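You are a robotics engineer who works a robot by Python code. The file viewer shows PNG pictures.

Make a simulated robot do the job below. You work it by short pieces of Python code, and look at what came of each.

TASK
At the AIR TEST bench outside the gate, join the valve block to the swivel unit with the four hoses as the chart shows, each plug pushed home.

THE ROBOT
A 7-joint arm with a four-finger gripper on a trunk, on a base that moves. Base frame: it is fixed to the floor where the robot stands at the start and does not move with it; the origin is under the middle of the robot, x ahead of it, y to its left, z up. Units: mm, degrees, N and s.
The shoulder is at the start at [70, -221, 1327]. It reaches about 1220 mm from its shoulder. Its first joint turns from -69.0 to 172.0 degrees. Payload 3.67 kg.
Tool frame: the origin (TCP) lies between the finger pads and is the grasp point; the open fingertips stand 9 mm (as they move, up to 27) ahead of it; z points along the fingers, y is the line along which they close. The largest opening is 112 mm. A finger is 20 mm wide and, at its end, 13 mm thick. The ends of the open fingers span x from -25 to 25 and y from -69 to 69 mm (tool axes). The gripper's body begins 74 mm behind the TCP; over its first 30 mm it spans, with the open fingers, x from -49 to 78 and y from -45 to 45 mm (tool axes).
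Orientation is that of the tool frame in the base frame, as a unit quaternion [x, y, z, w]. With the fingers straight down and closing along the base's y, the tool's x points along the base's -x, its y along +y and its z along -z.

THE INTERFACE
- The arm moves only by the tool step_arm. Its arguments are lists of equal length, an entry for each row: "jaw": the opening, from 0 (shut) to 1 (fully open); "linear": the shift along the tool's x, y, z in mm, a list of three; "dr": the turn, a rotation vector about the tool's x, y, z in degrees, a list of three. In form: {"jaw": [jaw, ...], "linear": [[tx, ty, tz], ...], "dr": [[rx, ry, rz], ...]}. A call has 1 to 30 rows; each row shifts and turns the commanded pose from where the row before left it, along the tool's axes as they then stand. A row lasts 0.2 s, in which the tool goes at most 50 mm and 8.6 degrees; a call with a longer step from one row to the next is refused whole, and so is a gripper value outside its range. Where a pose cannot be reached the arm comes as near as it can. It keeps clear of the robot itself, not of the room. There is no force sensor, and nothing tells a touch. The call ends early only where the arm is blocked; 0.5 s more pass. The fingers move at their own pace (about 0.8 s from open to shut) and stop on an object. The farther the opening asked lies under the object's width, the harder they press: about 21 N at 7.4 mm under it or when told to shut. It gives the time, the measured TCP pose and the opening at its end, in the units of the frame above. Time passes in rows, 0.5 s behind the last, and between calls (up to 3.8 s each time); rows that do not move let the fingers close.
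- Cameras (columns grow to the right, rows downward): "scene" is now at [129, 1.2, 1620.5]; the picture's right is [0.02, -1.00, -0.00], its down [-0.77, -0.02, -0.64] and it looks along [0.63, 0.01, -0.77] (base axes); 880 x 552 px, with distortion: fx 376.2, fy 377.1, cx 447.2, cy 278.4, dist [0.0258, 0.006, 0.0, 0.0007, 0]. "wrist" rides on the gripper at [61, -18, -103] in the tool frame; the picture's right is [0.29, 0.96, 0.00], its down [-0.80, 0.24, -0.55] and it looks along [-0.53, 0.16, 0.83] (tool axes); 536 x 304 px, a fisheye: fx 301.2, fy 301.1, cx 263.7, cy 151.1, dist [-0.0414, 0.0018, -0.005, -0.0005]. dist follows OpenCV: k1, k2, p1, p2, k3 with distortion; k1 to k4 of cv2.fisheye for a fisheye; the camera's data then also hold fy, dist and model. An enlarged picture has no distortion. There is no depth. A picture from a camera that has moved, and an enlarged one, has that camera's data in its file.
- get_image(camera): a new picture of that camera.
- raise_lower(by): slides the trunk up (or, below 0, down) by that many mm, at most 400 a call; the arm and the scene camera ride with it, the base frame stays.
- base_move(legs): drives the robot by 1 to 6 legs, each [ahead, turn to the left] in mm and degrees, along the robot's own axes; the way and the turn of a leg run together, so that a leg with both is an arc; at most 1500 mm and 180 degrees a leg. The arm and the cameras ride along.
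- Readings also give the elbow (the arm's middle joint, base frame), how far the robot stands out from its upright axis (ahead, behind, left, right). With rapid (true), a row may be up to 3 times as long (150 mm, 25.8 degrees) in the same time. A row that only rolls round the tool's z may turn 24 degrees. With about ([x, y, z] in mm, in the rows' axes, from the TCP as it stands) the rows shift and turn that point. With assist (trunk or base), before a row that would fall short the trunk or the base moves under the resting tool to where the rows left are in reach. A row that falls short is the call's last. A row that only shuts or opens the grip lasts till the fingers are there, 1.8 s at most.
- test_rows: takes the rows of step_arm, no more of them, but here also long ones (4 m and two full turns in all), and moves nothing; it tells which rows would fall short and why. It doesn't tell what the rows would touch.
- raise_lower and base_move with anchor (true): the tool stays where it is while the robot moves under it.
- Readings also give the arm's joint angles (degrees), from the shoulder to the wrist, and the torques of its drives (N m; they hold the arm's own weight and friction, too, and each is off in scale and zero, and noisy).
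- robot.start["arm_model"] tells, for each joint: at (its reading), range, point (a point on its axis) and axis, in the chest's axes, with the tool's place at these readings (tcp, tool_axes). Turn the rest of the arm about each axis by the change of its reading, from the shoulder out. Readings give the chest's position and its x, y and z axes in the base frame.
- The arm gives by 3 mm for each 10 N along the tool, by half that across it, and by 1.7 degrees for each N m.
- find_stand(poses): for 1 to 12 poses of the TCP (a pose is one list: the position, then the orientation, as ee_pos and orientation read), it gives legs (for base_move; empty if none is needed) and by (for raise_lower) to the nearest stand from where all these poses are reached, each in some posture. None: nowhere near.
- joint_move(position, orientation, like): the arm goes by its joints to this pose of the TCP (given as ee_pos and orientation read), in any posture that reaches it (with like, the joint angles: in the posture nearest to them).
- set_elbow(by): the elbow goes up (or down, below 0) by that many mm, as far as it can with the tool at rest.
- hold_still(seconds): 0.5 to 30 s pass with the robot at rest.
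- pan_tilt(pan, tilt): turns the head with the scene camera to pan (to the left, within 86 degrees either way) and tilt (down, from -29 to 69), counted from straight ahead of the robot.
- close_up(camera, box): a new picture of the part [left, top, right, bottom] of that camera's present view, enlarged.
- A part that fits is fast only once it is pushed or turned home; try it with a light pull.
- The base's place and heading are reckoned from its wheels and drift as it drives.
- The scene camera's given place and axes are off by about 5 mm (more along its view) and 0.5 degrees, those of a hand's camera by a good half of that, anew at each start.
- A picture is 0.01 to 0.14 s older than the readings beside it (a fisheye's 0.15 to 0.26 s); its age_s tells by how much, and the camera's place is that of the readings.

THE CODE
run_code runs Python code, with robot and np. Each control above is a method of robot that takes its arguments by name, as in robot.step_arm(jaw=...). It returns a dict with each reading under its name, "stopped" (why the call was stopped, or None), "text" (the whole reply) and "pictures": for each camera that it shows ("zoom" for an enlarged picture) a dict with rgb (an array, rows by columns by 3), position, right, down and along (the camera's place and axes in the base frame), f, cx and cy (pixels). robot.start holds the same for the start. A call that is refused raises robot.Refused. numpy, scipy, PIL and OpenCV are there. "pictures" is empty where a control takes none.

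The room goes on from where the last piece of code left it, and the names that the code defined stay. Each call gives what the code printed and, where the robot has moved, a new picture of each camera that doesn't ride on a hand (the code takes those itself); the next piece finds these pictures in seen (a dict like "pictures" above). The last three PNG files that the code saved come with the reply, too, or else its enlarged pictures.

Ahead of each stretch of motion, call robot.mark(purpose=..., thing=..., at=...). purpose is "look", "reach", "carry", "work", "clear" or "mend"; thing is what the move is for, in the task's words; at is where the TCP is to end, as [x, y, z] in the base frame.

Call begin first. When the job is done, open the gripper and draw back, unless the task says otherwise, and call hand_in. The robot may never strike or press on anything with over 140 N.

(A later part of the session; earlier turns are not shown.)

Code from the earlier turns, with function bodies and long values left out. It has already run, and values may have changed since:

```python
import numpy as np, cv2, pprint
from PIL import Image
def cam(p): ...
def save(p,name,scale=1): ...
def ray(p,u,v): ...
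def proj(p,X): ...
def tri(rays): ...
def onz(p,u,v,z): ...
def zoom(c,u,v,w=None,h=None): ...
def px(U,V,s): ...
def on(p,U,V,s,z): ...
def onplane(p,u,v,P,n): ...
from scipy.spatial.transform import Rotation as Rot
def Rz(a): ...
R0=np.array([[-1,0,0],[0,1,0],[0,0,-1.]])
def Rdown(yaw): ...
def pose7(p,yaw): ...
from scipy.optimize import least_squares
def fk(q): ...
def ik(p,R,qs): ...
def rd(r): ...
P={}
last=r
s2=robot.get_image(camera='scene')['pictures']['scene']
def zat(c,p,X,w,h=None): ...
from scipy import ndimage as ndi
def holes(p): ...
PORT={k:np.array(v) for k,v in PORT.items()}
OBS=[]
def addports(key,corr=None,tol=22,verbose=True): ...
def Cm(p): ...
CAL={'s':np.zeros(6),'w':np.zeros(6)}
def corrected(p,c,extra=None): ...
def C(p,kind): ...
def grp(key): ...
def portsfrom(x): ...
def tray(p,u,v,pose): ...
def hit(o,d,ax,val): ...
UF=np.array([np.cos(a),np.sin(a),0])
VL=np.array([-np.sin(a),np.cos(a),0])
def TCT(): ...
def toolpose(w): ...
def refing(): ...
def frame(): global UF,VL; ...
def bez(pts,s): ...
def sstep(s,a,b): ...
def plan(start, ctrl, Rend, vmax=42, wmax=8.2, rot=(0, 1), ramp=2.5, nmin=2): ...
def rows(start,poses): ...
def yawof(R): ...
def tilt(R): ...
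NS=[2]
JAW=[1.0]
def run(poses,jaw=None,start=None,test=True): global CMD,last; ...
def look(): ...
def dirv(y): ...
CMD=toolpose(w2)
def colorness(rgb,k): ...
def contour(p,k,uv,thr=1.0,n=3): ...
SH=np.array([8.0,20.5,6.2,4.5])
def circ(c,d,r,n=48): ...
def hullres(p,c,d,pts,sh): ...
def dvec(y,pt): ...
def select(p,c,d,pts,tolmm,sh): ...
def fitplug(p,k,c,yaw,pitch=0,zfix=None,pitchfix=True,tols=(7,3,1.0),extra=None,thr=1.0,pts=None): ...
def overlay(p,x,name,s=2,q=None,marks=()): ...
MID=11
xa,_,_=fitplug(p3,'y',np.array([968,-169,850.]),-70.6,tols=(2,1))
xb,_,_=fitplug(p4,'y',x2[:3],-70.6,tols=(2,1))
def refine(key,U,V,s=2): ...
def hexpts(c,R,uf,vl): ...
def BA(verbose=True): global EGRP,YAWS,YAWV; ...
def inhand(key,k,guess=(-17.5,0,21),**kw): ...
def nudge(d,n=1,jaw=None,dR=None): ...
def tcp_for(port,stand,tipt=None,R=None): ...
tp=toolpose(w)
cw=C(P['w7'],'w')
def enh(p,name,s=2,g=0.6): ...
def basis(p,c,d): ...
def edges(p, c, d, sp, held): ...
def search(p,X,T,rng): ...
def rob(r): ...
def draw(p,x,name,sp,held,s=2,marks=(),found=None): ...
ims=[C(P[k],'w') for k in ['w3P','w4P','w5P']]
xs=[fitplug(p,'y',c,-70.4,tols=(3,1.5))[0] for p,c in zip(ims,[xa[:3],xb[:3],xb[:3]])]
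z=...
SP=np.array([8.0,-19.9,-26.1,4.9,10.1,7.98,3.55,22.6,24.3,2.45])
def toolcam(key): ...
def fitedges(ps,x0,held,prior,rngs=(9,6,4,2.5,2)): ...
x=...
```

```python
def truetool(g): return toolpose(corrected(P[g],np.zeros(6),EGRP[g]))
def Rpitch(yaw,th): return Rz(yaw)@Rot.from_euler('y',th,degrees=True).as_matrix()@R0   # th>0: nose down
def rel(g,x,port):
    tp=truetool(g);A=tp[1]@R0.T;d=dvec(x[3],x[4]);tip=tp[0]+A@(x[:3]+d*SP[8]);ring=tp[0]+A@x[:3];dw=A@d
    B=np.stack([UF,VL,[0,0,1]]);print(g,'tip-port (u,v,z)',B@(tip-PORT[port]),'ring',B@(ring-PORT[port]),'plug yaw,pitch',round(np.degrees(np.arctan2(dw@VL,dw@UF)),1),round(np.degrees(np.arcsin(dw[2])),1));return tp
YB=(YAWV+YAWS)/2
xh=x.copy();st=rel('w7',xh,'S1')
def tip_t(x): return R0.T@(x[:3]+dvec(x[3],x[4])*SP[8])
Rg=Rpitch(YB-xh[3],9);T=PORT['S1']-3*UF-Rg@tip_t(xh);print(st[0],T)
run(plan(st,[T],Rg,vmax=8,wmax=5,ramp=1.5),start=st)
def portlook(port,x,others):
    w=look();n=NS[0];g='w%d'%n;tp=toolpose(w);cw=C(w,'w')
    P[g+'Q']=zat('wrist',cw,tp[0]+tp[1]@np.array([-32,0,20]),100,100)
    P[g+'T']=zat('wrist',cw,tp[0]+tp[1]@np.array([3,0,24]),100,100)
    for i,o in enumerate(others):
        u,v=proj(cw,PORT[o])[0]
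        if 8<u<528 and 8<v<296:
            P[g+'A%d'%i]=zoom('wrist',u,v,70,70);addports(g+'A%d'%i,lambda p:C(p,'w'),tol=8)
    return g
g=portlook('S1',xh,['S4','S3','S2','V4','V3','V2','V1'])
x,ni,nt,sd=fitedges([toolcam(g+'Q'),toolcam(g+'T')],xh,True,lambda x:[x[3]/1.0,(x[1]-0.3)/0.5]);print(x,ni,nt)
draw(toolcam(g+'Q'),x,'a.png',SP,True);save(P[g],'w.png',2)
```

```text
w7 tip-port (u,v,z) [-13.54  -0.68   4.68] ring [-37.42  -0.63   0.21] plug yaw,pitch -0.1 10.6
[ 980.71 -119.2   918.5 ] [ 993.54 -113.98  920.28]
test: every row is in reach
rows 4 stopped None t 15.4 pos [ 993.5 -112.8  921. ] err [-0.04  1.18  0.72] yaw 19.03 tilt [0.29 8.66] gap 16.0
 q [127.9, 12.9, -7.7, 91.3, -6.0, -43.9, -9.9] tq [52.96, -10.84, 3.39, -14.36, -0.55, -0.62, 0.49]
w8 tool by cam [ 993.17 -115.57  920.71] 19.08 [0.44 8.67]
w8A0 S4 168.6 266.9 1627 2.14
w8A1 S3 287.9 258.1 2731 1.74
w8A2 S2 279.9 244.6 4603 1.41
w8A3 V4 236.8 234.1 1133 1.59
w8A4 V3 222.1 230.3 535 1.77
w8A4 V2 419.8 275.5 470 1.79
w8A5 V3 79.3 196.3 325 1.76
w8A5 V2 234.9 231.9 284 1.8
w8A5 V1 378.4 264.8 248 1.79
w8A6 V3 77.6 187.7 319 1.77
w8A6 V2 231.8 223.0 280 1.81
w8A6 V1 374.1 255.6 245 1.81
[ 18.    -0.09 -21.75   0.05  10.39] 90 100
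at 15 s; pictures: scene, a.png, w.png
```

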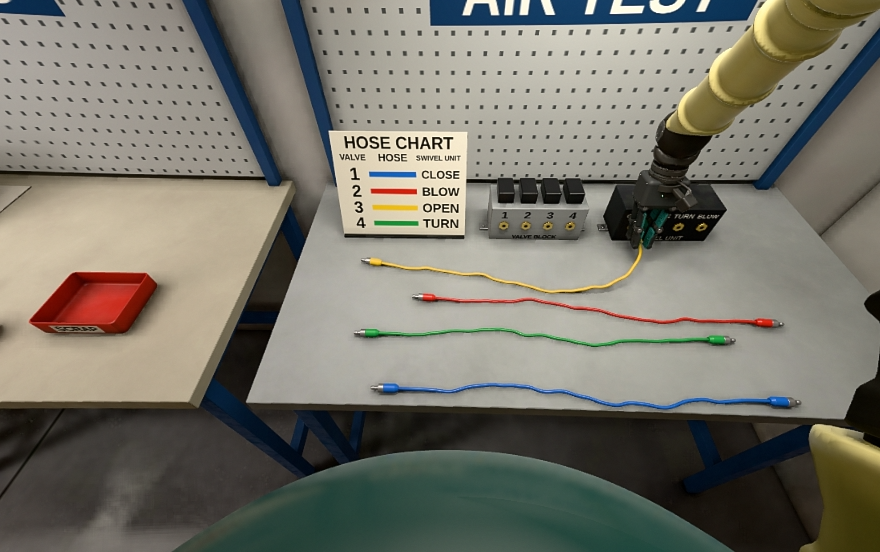

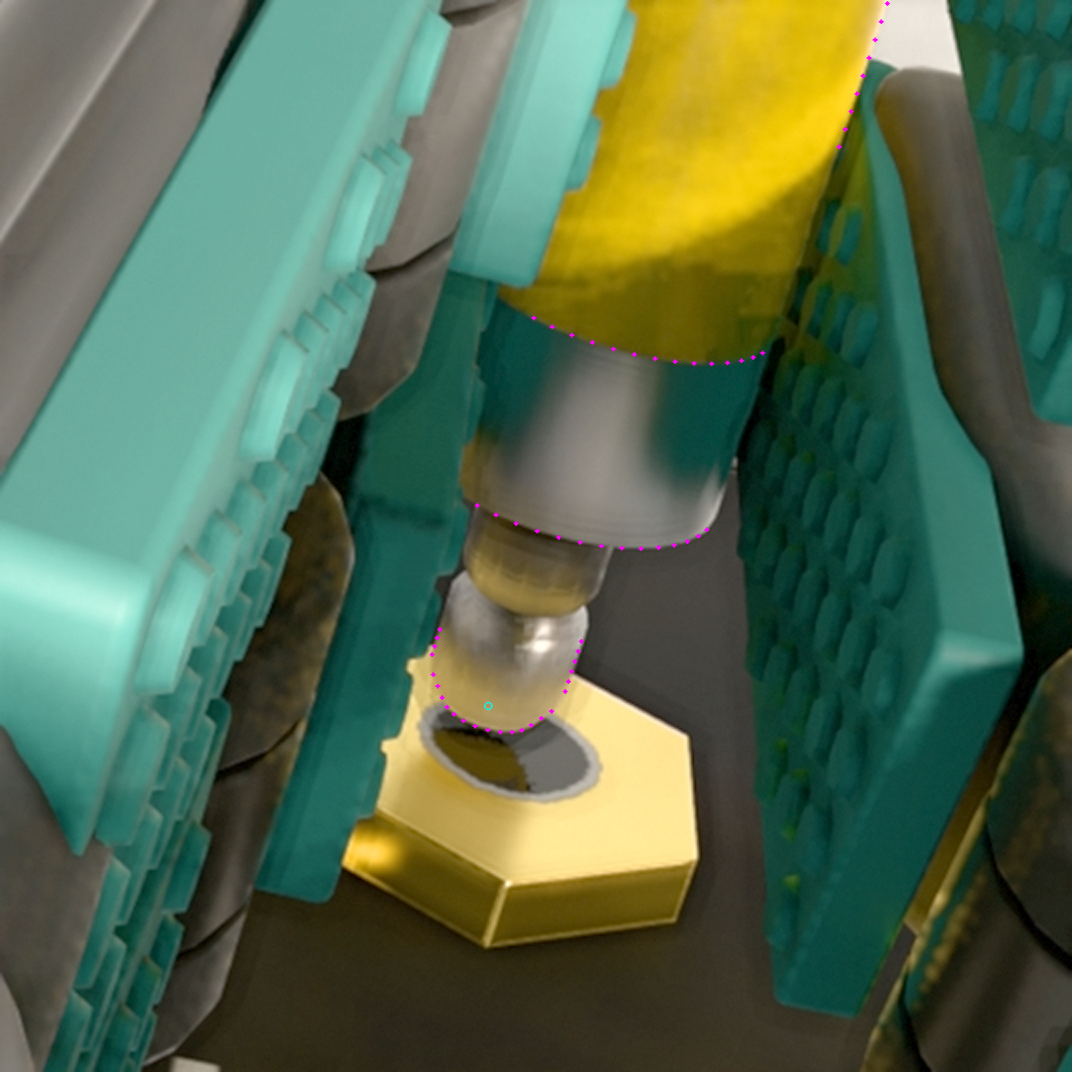

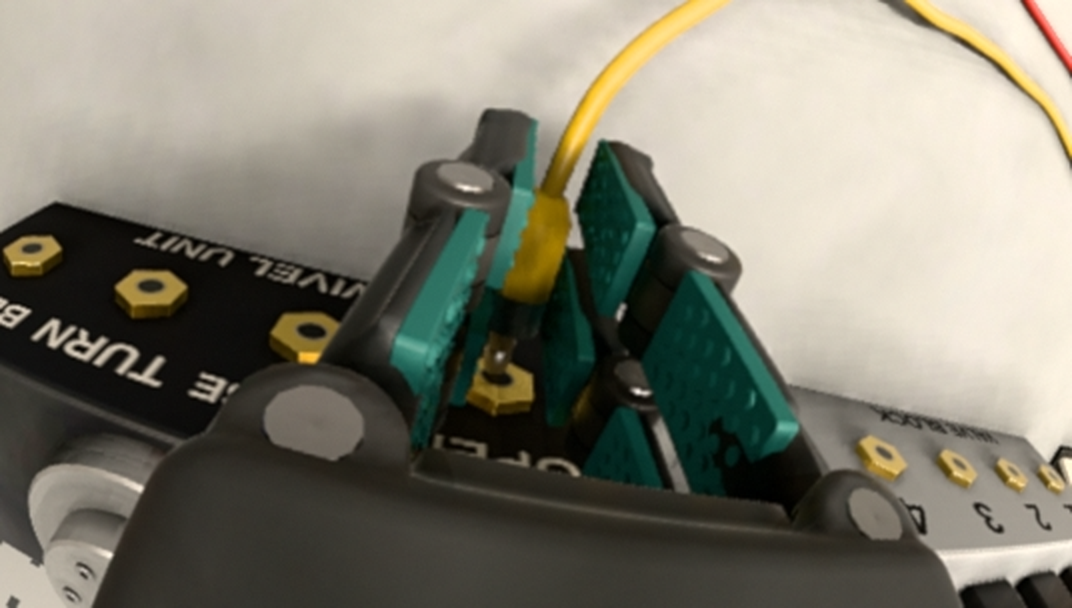

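```python
_T=TCT()
def TCT(): return _T
OBS.append(('w8Q','S1',*px(509.5,750,2)))
refing();r=BA()
def heldfit(g,x0):
    x,ni,nt,sd=fitedges([toolcam(g+'Q'),toolcam(g+'T')],x0,True,lambda x:[x[3]/1.0,(x[1]-0.1)/0.5]);print(g,'held',x,ni,nt);return x
x7=heldfit('w7',xh);rel('w7',x7,'S1');xh=heldfit('w8',xh);st=rel('w8',xh,'S1');print(st[0],CMD[0])
```

```text
cost 110.5 n 217 blocks [ 958.24  110.48  896.94   19.44   52.26 1058.48 -173.81  896.94   19.39   52.25] 
 sd [0.81 0.78 0.9  0.15 0.14 0.71 0.56 0.9  0.14 0.14]
cal s [-0.91  0.13  5.72 -0.23 -0.43  0.07] [1.91 1.89 2.22 0.11 0.11 0.12]
cal w [-2.28  0.58 -4.05  0.07  0.1  -0.09] [0.34 0.33 0.61 0.08 0.09 0.12]
hex,plug scale [11.5123, 0.9947] [0.0551, 0.0038]
  s0 [-0.82 -1.93  0.24 -0.   -0.    0.37]
  s1 [-0.17  0.27  0.13 -0.01 -0.01  0.  ]
  s2 [ 0.2  -0.21 -0.27  0.02  0.02 -0.  ]
  w0 [ 1.45  1.47  0.5   0.02 -0.04  0.31]
  w1 [ 0.58  1.39 -1.07 -0.05  0.02  0.13]
  w2 [-0.63 -0.33 -0.1  -0.05  0.02  0.04]
  w3 [-1.11 -1.25  1.86 -0.06 -0.02  0.06]
  w4 [ 0.21  0.2  -1.36  0.03  0.05 -0.19]
  w5 [-0.15  0.32 -0.19  0.    0.01  0.01]
  w7 [-0.34 -1.28  1.44  0.01 -0.01 -0.06]
  w8 [ 1.34  0.79 -0.95  0.07  0.    0.01]
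max res 3.2704999021046017 plug z 854.2393248229985
w7 held [ 18.18   0.02 -21.95   0.12  10.52] 92 102
w7 tip-port (u,v,z) [-13.4   -0.66   4.51] ring [-37.28  -0.61   0.03] plug yaw,pitch -0.1 10.6
w8 held [ 17.93  -0.1  -21.65   0.05  10.38] 87 100
w8 tip-port (u,v,z) [-1.94 -1.68 -0.51] ring [-26.23  -1.6   -1.25] plug yaw,pitch -0.2 1.7
[ 994.49 -114.62  919.8 ] [ 993.54 -113.98  920.28]
at 15 s; pictures: none, as the robot has not moved
```

```python
robot.mark(purpose='work',thing='yellow hose plug into OPEN',at=list(map(float,st[0]+UF*16)))
c0=st[0]+VL*1.7+[0,0,0.6]
ps=[(c0,st[1]),(c0+UF*2,st[1]),(c0+UF*5,st[1]),(c0+UF*8,st[1])]
run(ps,start=st,test=False)
OTH=['S4','S3','S2','V4','V3','V1']
g=portlook('S1',xh,OTH)
r=BA(False)
xh=heldfit(g,xh);st=rel(g,xh,'S1');print(st[0]-CMD[0])
draw(toolcam(g+'Q'),xh,'a.png',SP,True)
```

```text
rows 4 stopped None t 16.6 pos [ 999.6 -109.9  920.7] err [-1.87  0.46  0.3 ] yaw 19.03 tilt [0.39 8.79] gap 16.0
 q [127.4, 12.7, -7.5, 90.1, -5.9, -44.9, -9.7] tq [54.76, -13.27, 4.71, -17.53, 0.04, 0.1, 0.34]
w9 tool by cam [1000.05 -110.47  920.73] 19.11 [0.28 8.84]
w9A0 S4 165.9 285.3 1461 0.84
w9A1 S3 309.8 285.1 2417 0.75
w9A2 S2 289.2 273.8 4460 0.64
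w9A3 V4 230.3 246.1 1084 0.65
w9A4 V3 217.3 239.9 509 0.74
w9A4 V2 416.8 286.5 448 0.84
w9A5 V3 91.2 193.1 327 0.72
w9A5 V2 251.7 230.6 284 0.82
w9A5 V1 399.9 265.3 246 0.94
w9 held [ 18.23  -0.21 -21.6   -0.81  13.13] 66 95
w9 tip-port (u,v,z) [ 4.38 -0.45  1.37] ring [-19.85   0.01  -0.44] plug yaw,pitch -1.1 4.3
[-1.7  -0.54  0.27]
at 17 s; pictures: scene, a.png
```

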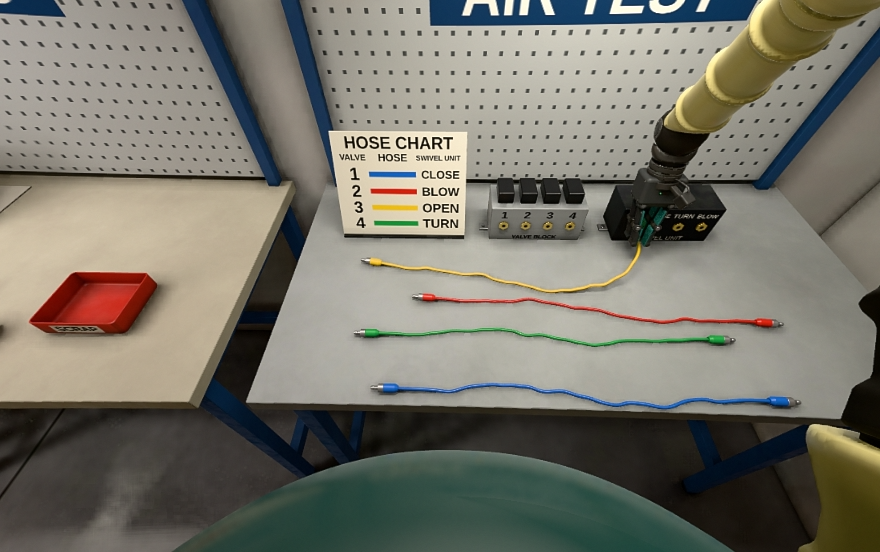

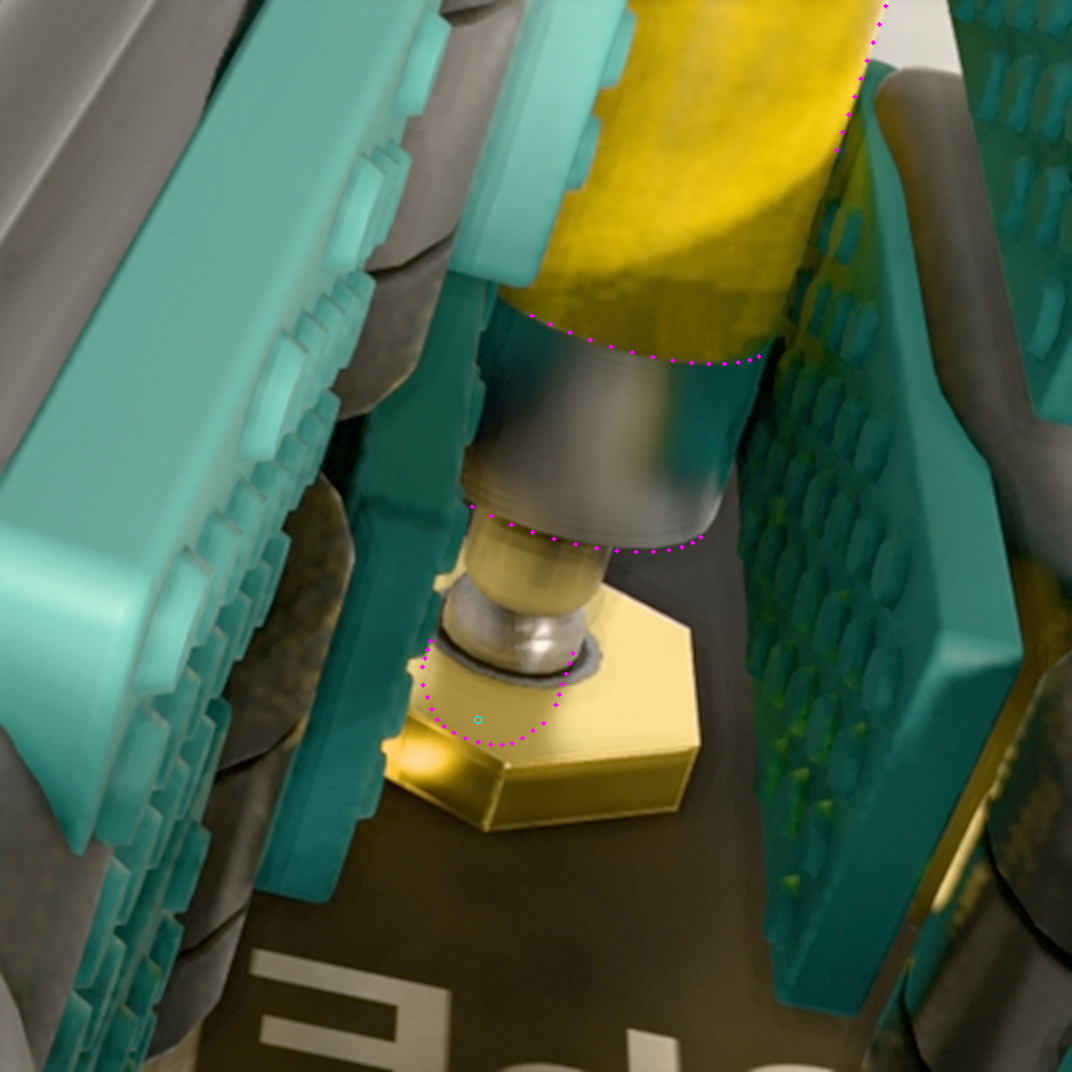

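```python
def pushrows(start,dists,untilt,pivot_t):
    p0,Ra=start;pv=p0+Ra@pivot_t;out=[]
    for d,a in zip(dists,untilt):
        R=Rot.from_rotvec(-np.radians(a)*VL).as_matrix()@Ra;out.append((pv+UF*d-R@pivot_t,R))
    return out
xh=np.array([17.93,-0.1,-21.65,0.05,10.38])
pv=R0.T@(xh[:3]+dvec(0,xh[4])*8)
run(pushrows(CMD,[3,6,9,11.5],[0,0.7,2,3],pv),test=False)
g=portlook('S1',xh,OTH)
r=BA(False);st=rel(g,xh,'S1');print(st[0]-CMD[0])
draw(toolcam(g+'Q'),xh,'a.png',SP,True);save(P[g],'w.png',2)
zs=zat('scene',C(s2,'s'),PORT['S1']-UF*20+[0,0,20],100);save(zs,'b.png',1.5)
```

```text
rows 4 stopped None t 17.7 pos [1004.3 -109.   919.6] err [-6.87 -2.06  0.41] yaw 19.01 tilt [0.15 6.76] gap 16.0
 q [127.4, 13.1, -7.3, 90.2, -5.8, -42.9, -9.9] tq [57.73, -13.65, 6.01, -27.41, 0.2, 2.78, 0.39]
w10 tool by cam [1003.62 -110.1   918.74] 19.03 [0.12 6.87]
w10A0 S4 161.5 271.6 1474 1.28
w10A1 S3 307.2 271.4 2449 1.18
w10A2 S2 284.3 253.2 4629 1.22
w10A3 V4 225.8 235.9 1067 0.95
w10A4 V3 213.0 233.0 493 0.88
w10A4 V2 409.5 279.5 435 0.79
w10 tip-port (u,v,z) [ 9.62 -0.03  0.45] ring [-14.64   0.1   -1.05] plug yaw,pitch -0.3 3.5
[-7.02 -2.6   0.24]
at 18 s; pictures: scene, a.png, w.png, b.png
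```

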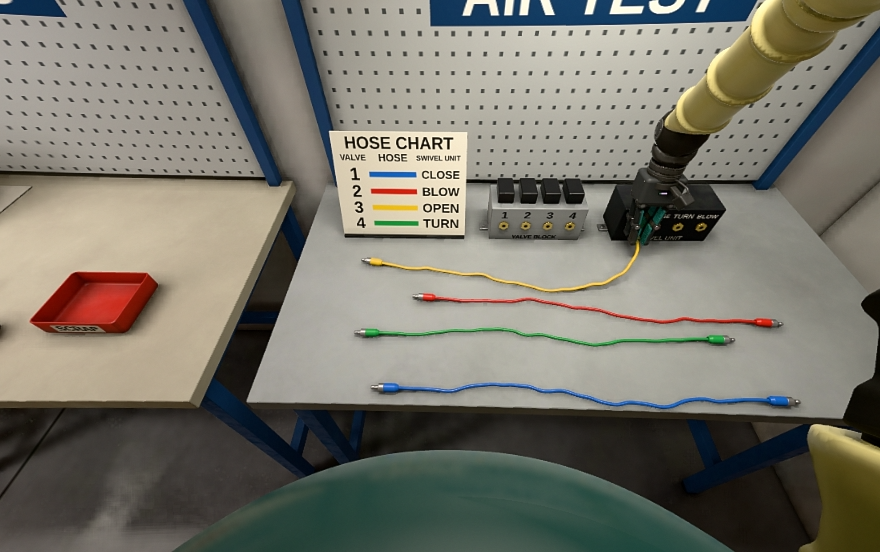

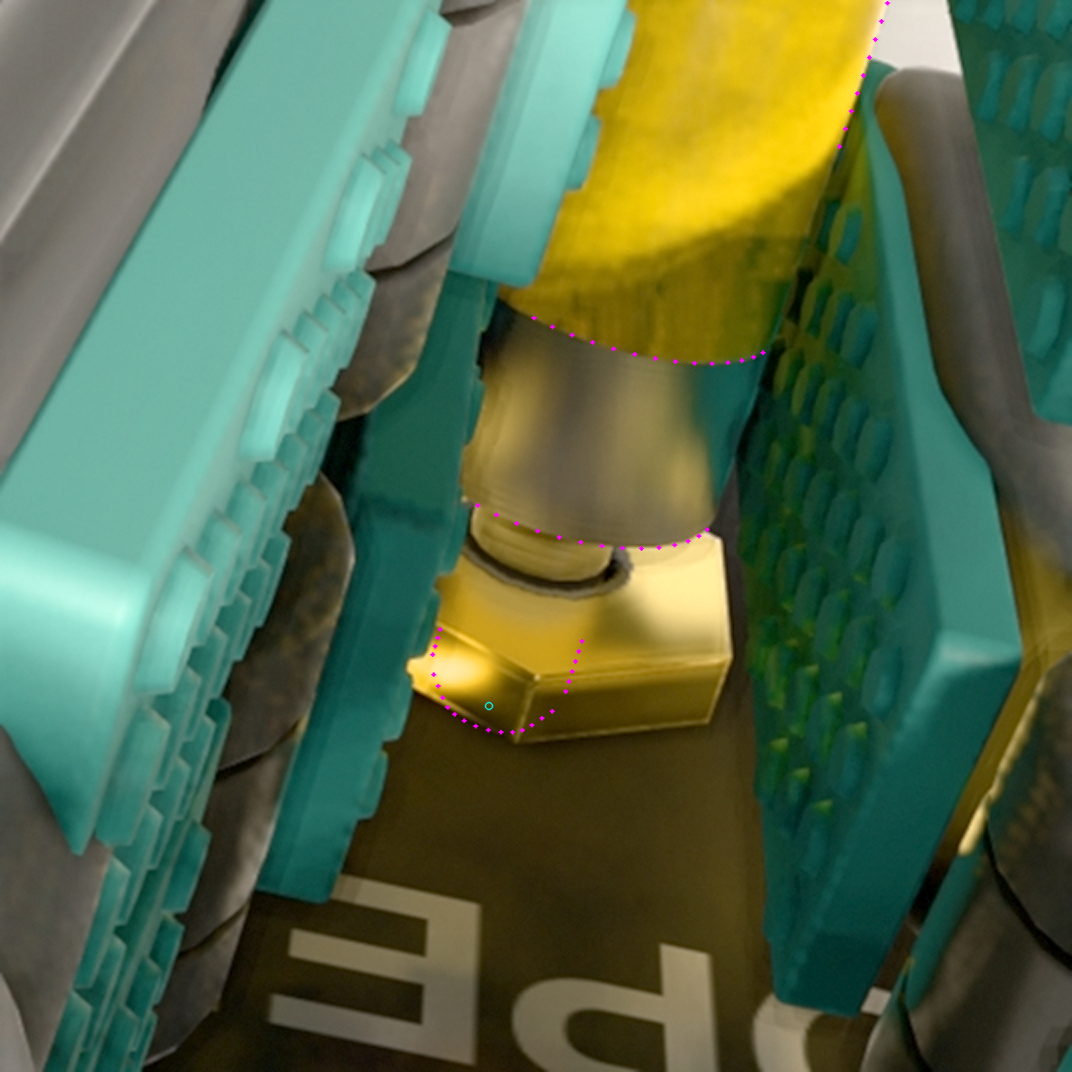

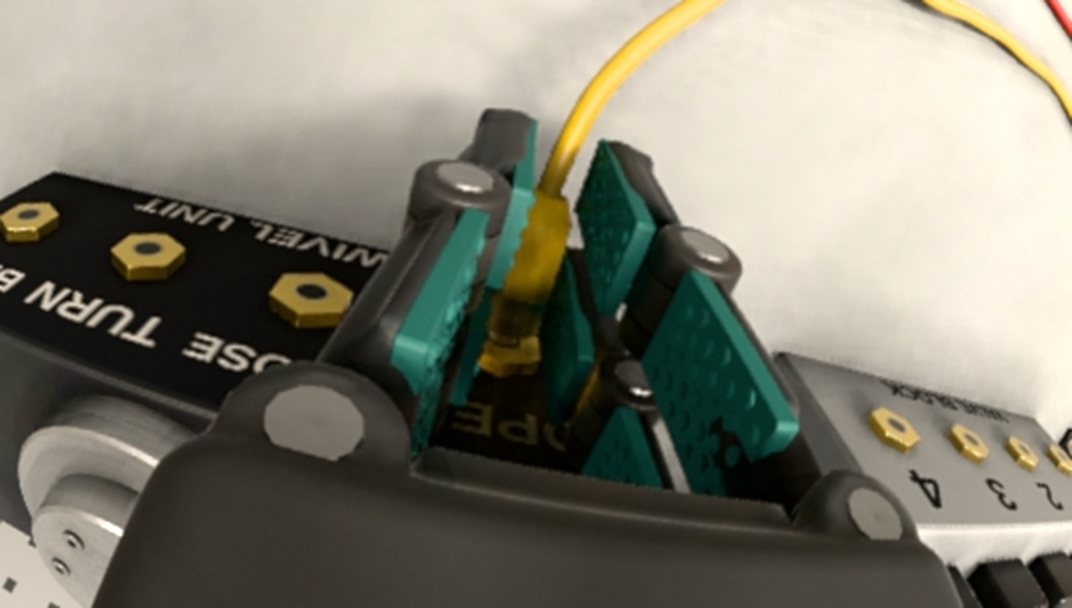

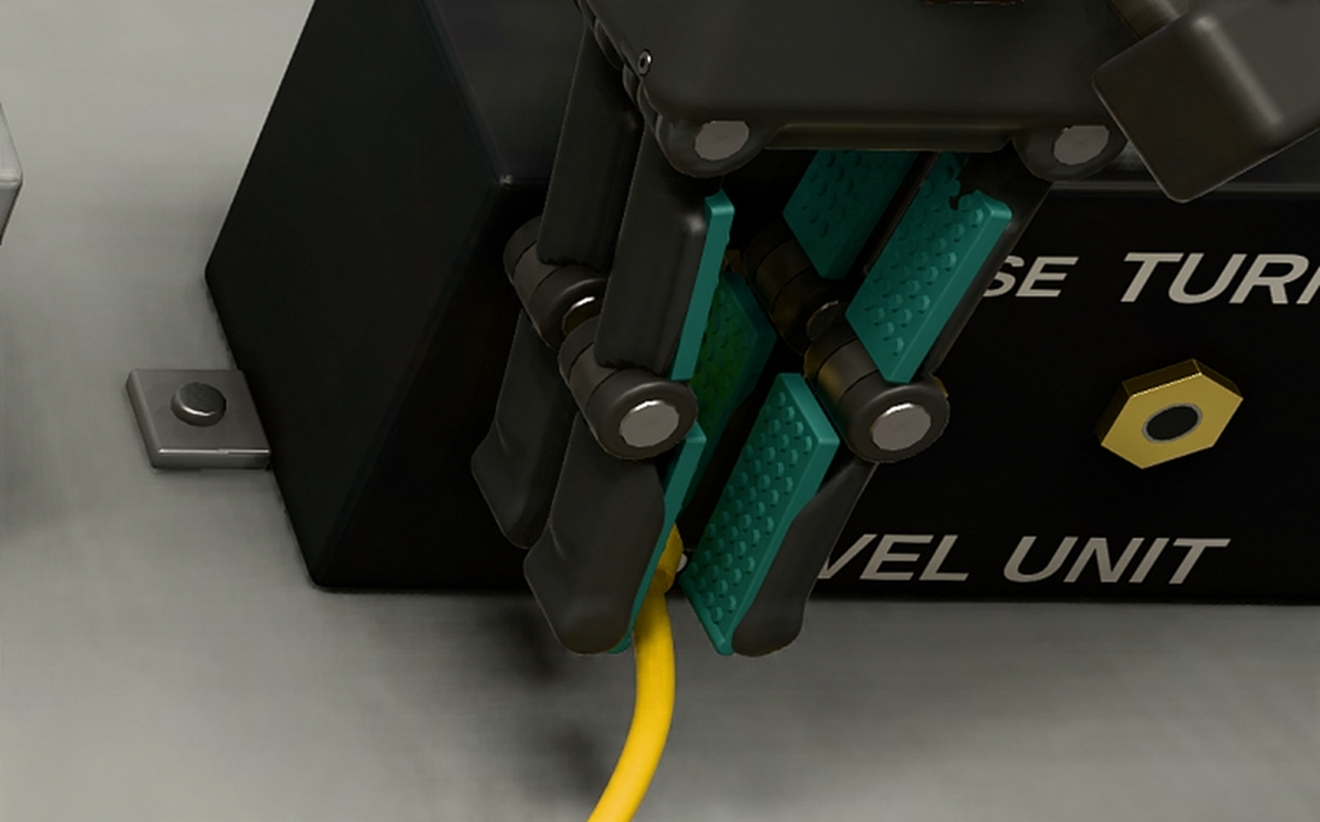

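```python
run(pushrows(CMD,[2.5,5],[0,0],pv),test=False)
g=portlook('S1',xh,OTH)
r=BA(False);st=rel(g,xh,'S1');print(st[0]-CMD[0])
draw(toolcam(g+'Q'),xh,'a.png',SP,True)
```

```text
rows 2 stopped None t 18.4 pos [1008.2 -107.2  920.5] err [-7.69 -1.92  1.31] yaw 18.92 tilt [0.09 7.11] gap 16.0
 q [127.0, 13.0, -7.1, 89.4, -5.7, -43.6, -9.8] tq [56.49, -13.25, 5.28, -29.43, 0.14, 3.39, 0.46]
w11 tool by cam [1007.87 -107.75  920.52] 19.0 [0.24 7.22]
w11A0 S4 165.8 281.1 1381 0.27
w11A1 S3 306.8 289.5 2342 0.22
w11A2 S2 290.0 275.1 4515 0.35
w11A3 V4 234.6 244.8 1048 0.85
w11A4 V3 219.3 238.9 484 0.85
w11A4 V2 417.2 286.3 422 0.8
w11 tip-port (u,v,z) [13.91 -0.1   0.52] ring [-10.35   0.05  -0.82] plug yaw,pitch -0.4 3.2
[-7.63 -2.79  0.73]
at 18 s; pictures: scene, a.png
```

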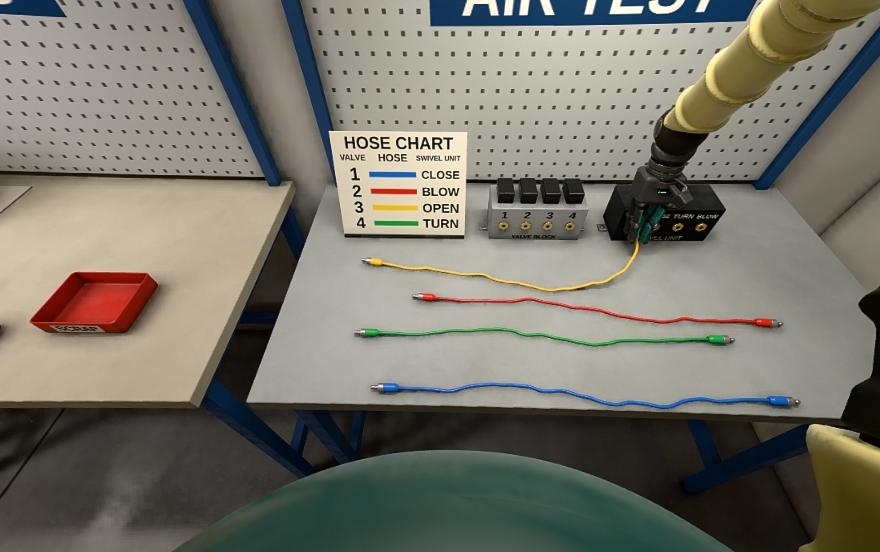

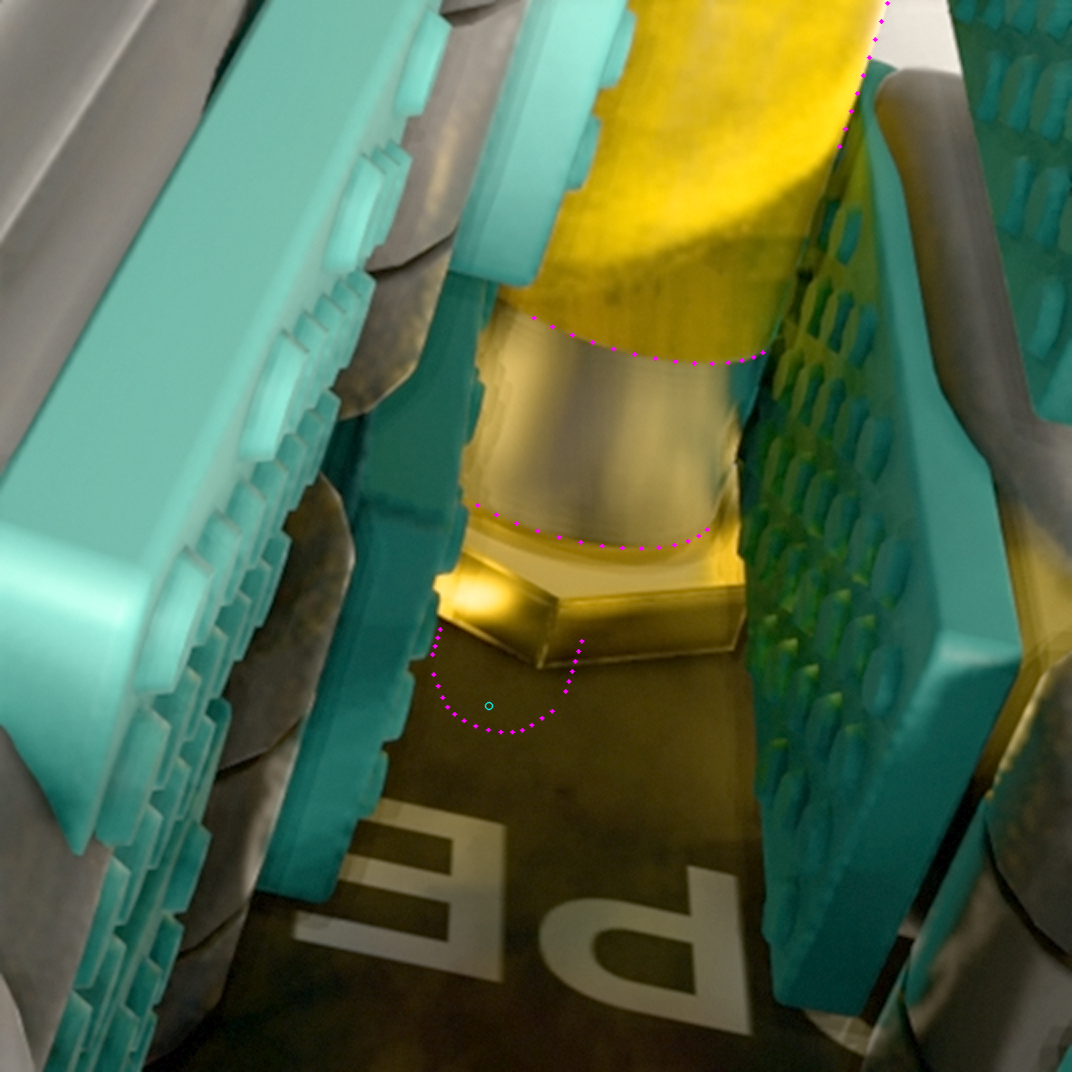

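```python
run(pushrows(CMD,[2.5],[0],pv),test=False)
def quick(port,x,others=None,name='a.png'):
    import io,contextlib
    with contextlib.redirect_stdout(io.StringIO()): g=portlook(port,x,others or OTH)
    camfit(g);st=rel(g,x,port);print('lag u,v,z',np.stack([UF,VL,[0,0,1]])@(st[0]-CMD[0]),'tilt',tilt(st[1]));draw(toolcam(g+'Q'),x,name,SP,True);return g,st
def camfit(g):
    ob=[o for o in OBS if grp(o[0])==g and o[1] in PORT]
    def f(e):
        cs={k:corrected(P[k],CAL['w'],e) for k in {o[0] for o in ob}}
        return np.r_[np.concatenate([(proj(cs[k],PORT[n])[0]-[u,v])/(0.3*P[k]['f']/700) for k,n,u,v in ob]) if ob else [],e/[1.2,1.2,1.2,.1,.1,.1]]
    r=least_squares(f,np.zeros(6),loss='soft_l1');EGRP[g]=r.x;print(g,'ports',sorted({o[1] for o in ob}),'pose corr',r.x,'cost',round(2*r.cost,1))
camfit('w11');rel('w11',xh,'S1')
g,st=quick('S1',xh)
```

```text
rows 1 stopped None t 18.8 pos [1008.3 -107.2  920.5] err [-9.94 -2.75  1.31] yaw 19.15 tilt [0.1 7. ] gap 16.0
 q [127.0, 13.1, -7.1, 89.3, -5.7, -43.6, -9.9] tq [59.82, -14.36, 8.35, -32.1, 1.29, 5.5, 0.64]
w11 ports ['S2', 'S3', 'S4', 'V2', 'V3', 'V4'] pose corr [ 0.4  -0.4  -0.62  0.05  0.02 -0.03] cost 2.2
w11 tip-port (u,v,z) [13.92 -0.1   0.53] ring [-10.34   0.05  -0.81] plug yaw,pitch -0.4 3.2
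w12 ports ['S2', 'S3', 'S4', 'V2', 'V3', 'V4'] pose corr [-0.49  0.06  0.68  0.01  0.01 -0.08] cost 2.3
w12 tip-port (u,v,z) [14.   -0.06  0.63] ring [-10.25   0.05  -0.91] plug yaw,pitch -0.2 3.6
lag u,v,z [-10.71  -0.15   0.52] tilt [0.13 6.77]
at 19 s; pictures: scene, a.png
```

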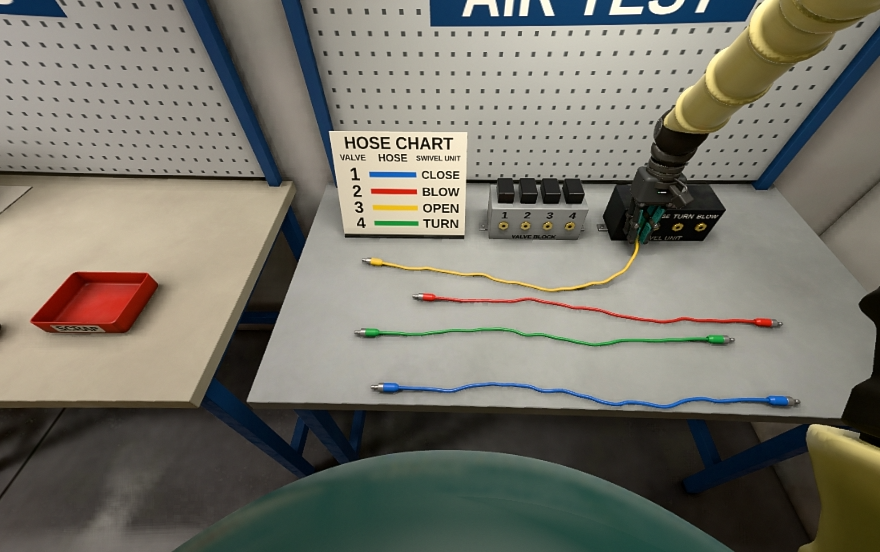

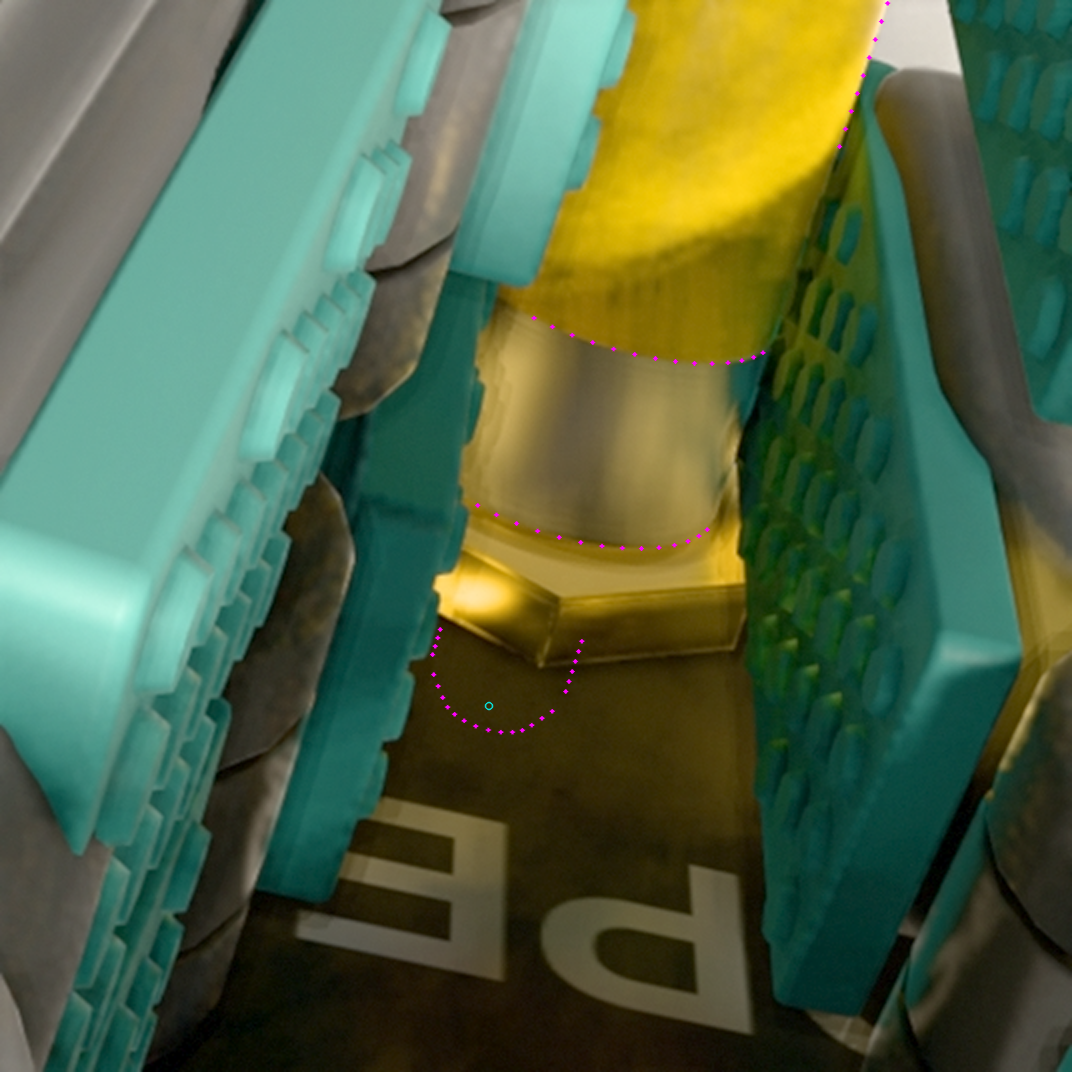

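```python
robot.mark(purpose='work',thing='yellow hose plug in OPEN, light pull',at=list(map(float,st[0])))
run(pushrows(CMD,[-5,-10.5,-14.5],[0,-0.5,-1],pv),test=False)
g,st=quick('S1',xh)
```

```text
rows 3 stopped None t 19.7 pos [1008.3 -107.   920.4] err [3.36 2.13 0.8 ] yaw 19.0 tilt [0.32 6.44] gap 16.0
 q [127.7, 13.0, -7.4, 90.4, -5.8, -42.5, -9.8] tq [51.29, -9.49, 2.94, -9.56, -0.61, -2.43, 0.32]
w13 ports ['S2', 'S3', 'S4', 'V2', 'V3', 'V4'] pose corr [ 1.23 -0.87  0.26  0.12  0.01  0.11] cost 4.7
w13 tip-port (u,v,z) [14.44 -0.01  0.76] ring [-9.8   0.08 -0.91] plug yaw,pitch -0.2 3.9
lag u,v,z [ 3.7  -0.07  0.02] tilt [0.25 6.44]
at 20 s; pictures: scene, a.png
```

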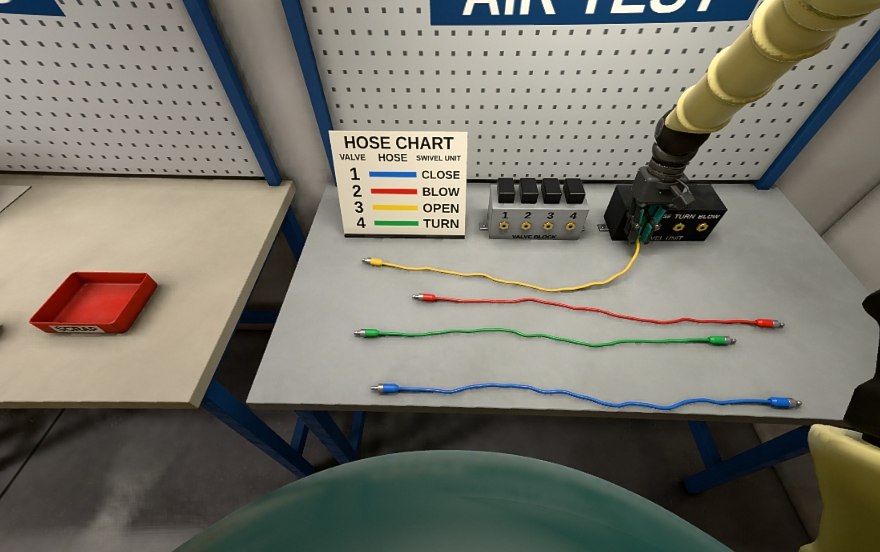

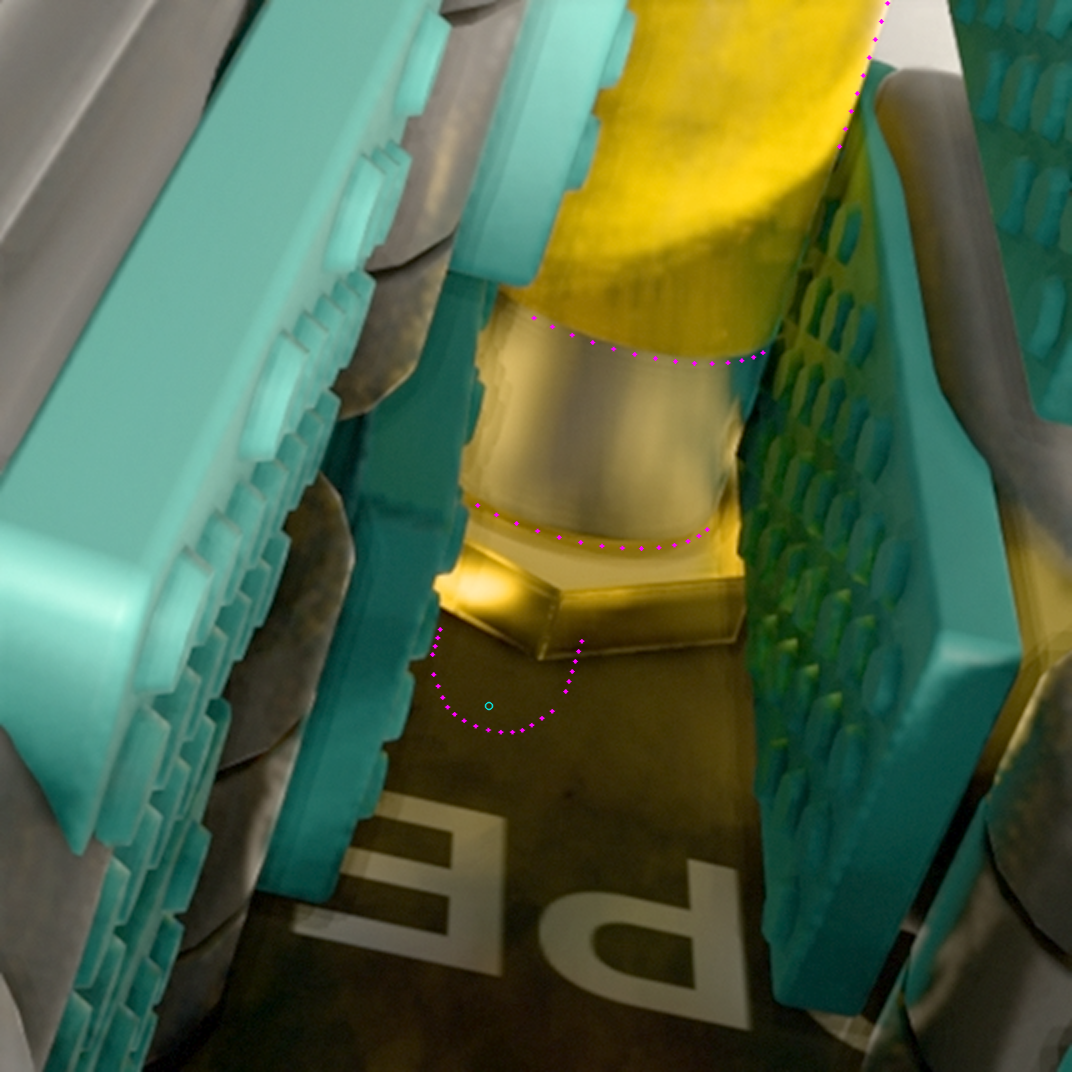

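```python
SH[:]=[8,19.9,6.2,4.9];ZP=854.3
def scenefind(k,uv,yaw):
    z=zoom('scene',uv[0],uv[1],100);p=C(z,'s');s=robot.get_image(camera='scene')['pictures']['scene']
    m=onz(C(s,'s'),uv[0],uv[1],ZP);c=m+dirv(yaw)*MID
    x,q,e=fitplug(p,k,c,yaw,zfix=ZP,tols=(10,5,2,1));print('scene fit',x,len(q),round(e,2),'uv',round(x[:3]@UF),round(x[:3]@VL));draw(p,x,'s.png',SP,False,s=1);return x
xs_=scenefind('y',(374,262),100)
```

```text
scene fit [752.72 451.38 854.3   98.14  -0.  ] 256 0.03 uv 860 176
at 20 s; pictures: s.png
```

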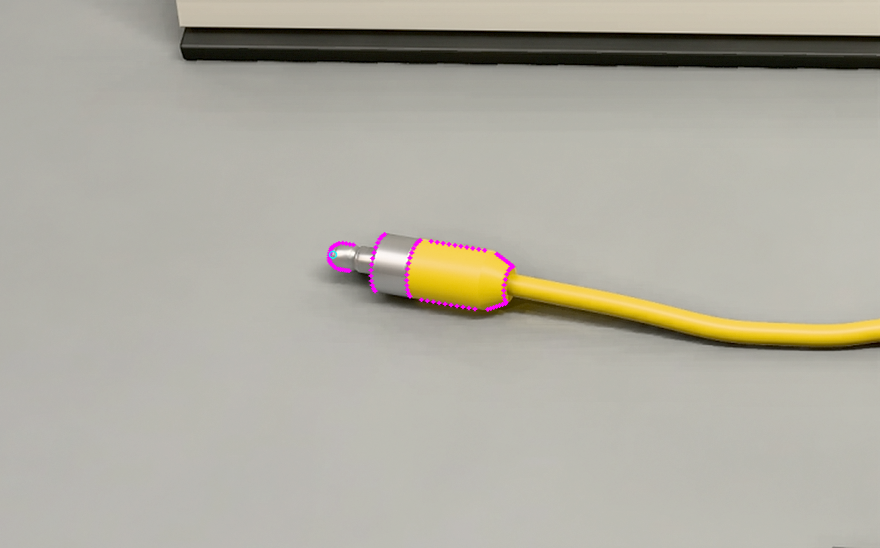

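```python
ZG=876.3;OPEN=0.31
def Tq(v): return list(map(float,v))
def release(relax=3.3):
    robot.mark(purpose='clear',thing='seated plug',at=Tq(CMD[0]+[0,0,40]))
    a=(CMD[0]+UF*relax,CMD[1]);run([a,a],[JAW[0],OPEN],test=False)
def tohover(x,thing,back=45,up=95,up2=90,hov=50):
    G=x[:3]-18*dirv(x[3]);G[2]=ZG;H=G+[0,0,hov]
    robot.mark(purpose='reach',thing=thing,at=Tq(G))
    s=CMD[0];ps=plan(CMD,[s+[0,0,up*0.7]-UF*8,s+[0,0,up]-UF*back*1.6,H+[0,0,up2],H],Rdown(x[3]),vmax=46,rot=(0.12,0.92))
    L_,D_=rows(CMD,ps);t=robot.test_rows(jaw=[OPEN]*len(L_),linear=L_,dr=D_);print(len(ps),t['text'][:300]);return ps,t['text'].startswith('every row')
def hoverlook(x,k):
    w=look();g='w%d'%NS[0];P[g+'P']=zat('wrist',C(w,'w'),x[:3]-3*dirv(x[3]),120,120);p=C(P[g+'P'],'w')
    y,q,e=fitplug(p,k,x[:3],x[3],zfix=ZP,tols=(8,4,2));y,q,e=fitplug(p,k,y[:3],y[3],tols=(2,1))
    tp=toolpose(w);A=tp[1]@R0.T;t0=np.r_[A.T@(y[:3]-tp[0]),y[3]-yawof(tp[1]),0]
    t,ni,nt,sd=fitedges([toolcam(g+'P')],t0,False,lambda x:[x[4]/0.7],rngs=(5,3,2))
    print('hull',t0,'edges',t,ni,nt);print('z of TCP: cmd',round(CMD[0][2],1),'ee',last['ee_pos'][2],'cam',round(tp[0][2],1),'by size',round(ZP-t[2],1))
    draw(toolcam(g+'P'),t,'a.png',SP,False);return g,t
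release()
ps,ok=tohover(xs_,'yellow hose, left plug')
print([(round(p[0]@UF),round(p[0]@VL),round(p[0][2])) for p in ps])
if ok:
    run(ps,test=False);g,t=hoverlook(xs_,'y')
    zs=zat('scene',C(s2,'s'),PORT['S1']-UF*20,70);save(zs,'b.png',1)
```

```text
rows 2 stopped None t 20.4 pos [1005.6 -107.8  921.9] err [-2.46  0.24  2.3 ] yaw 19.13 tilt [0.36 6.81] gap 35.1
 q [127.5, 12.9, -7.3, 90.1, -5.8, -43.1, -9.8] tq [52.63, -9.91, 4.32, -14.33, -0.4, -0.69, 0.43]
17 every row is in reach
[(913, -437, 929), (905, -430, 954), (890, -397, 976), (880, -354, 987), (874, -309, 993), (869, -263, 996), (865, -218, 997), (862, -173, 997), (860, -130, 996), (858, -86, 994), (857, -41, 990), (856, 5, 985), (856, 50, 978), (856, 95, 968), (856, 135, 953), (856, 156, 935), (856, 158, 926)]
rows 17 stopped None t 24.3 pos [753.9 435.4 927.7] err [-1.37  1.84  1.4 ] yaw 98.11 tilt [-0.33  0.14] gap 35.1
 q [126.2, -15.6, 30.6, 88.6, -24.6, -40.7, -29.0] tq [49.13, 15.26, 7.17, -15.71, -0.46, -0.52, 0.53]
w14 tool by cam [754.27 432.46 928.42] 98.12 [-0.41  0.14]
hull [ 16.88  -1.24 -75.98   0.04   0.  ] edges [ 15.83  -1.57 -73.74   0.2   -0.14] 76 90
z of TCP: cmd 926.3 ee 927.7 cam 928.4 by size 928.0
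at 24 s; pictures: scene, a.png, b.png
```

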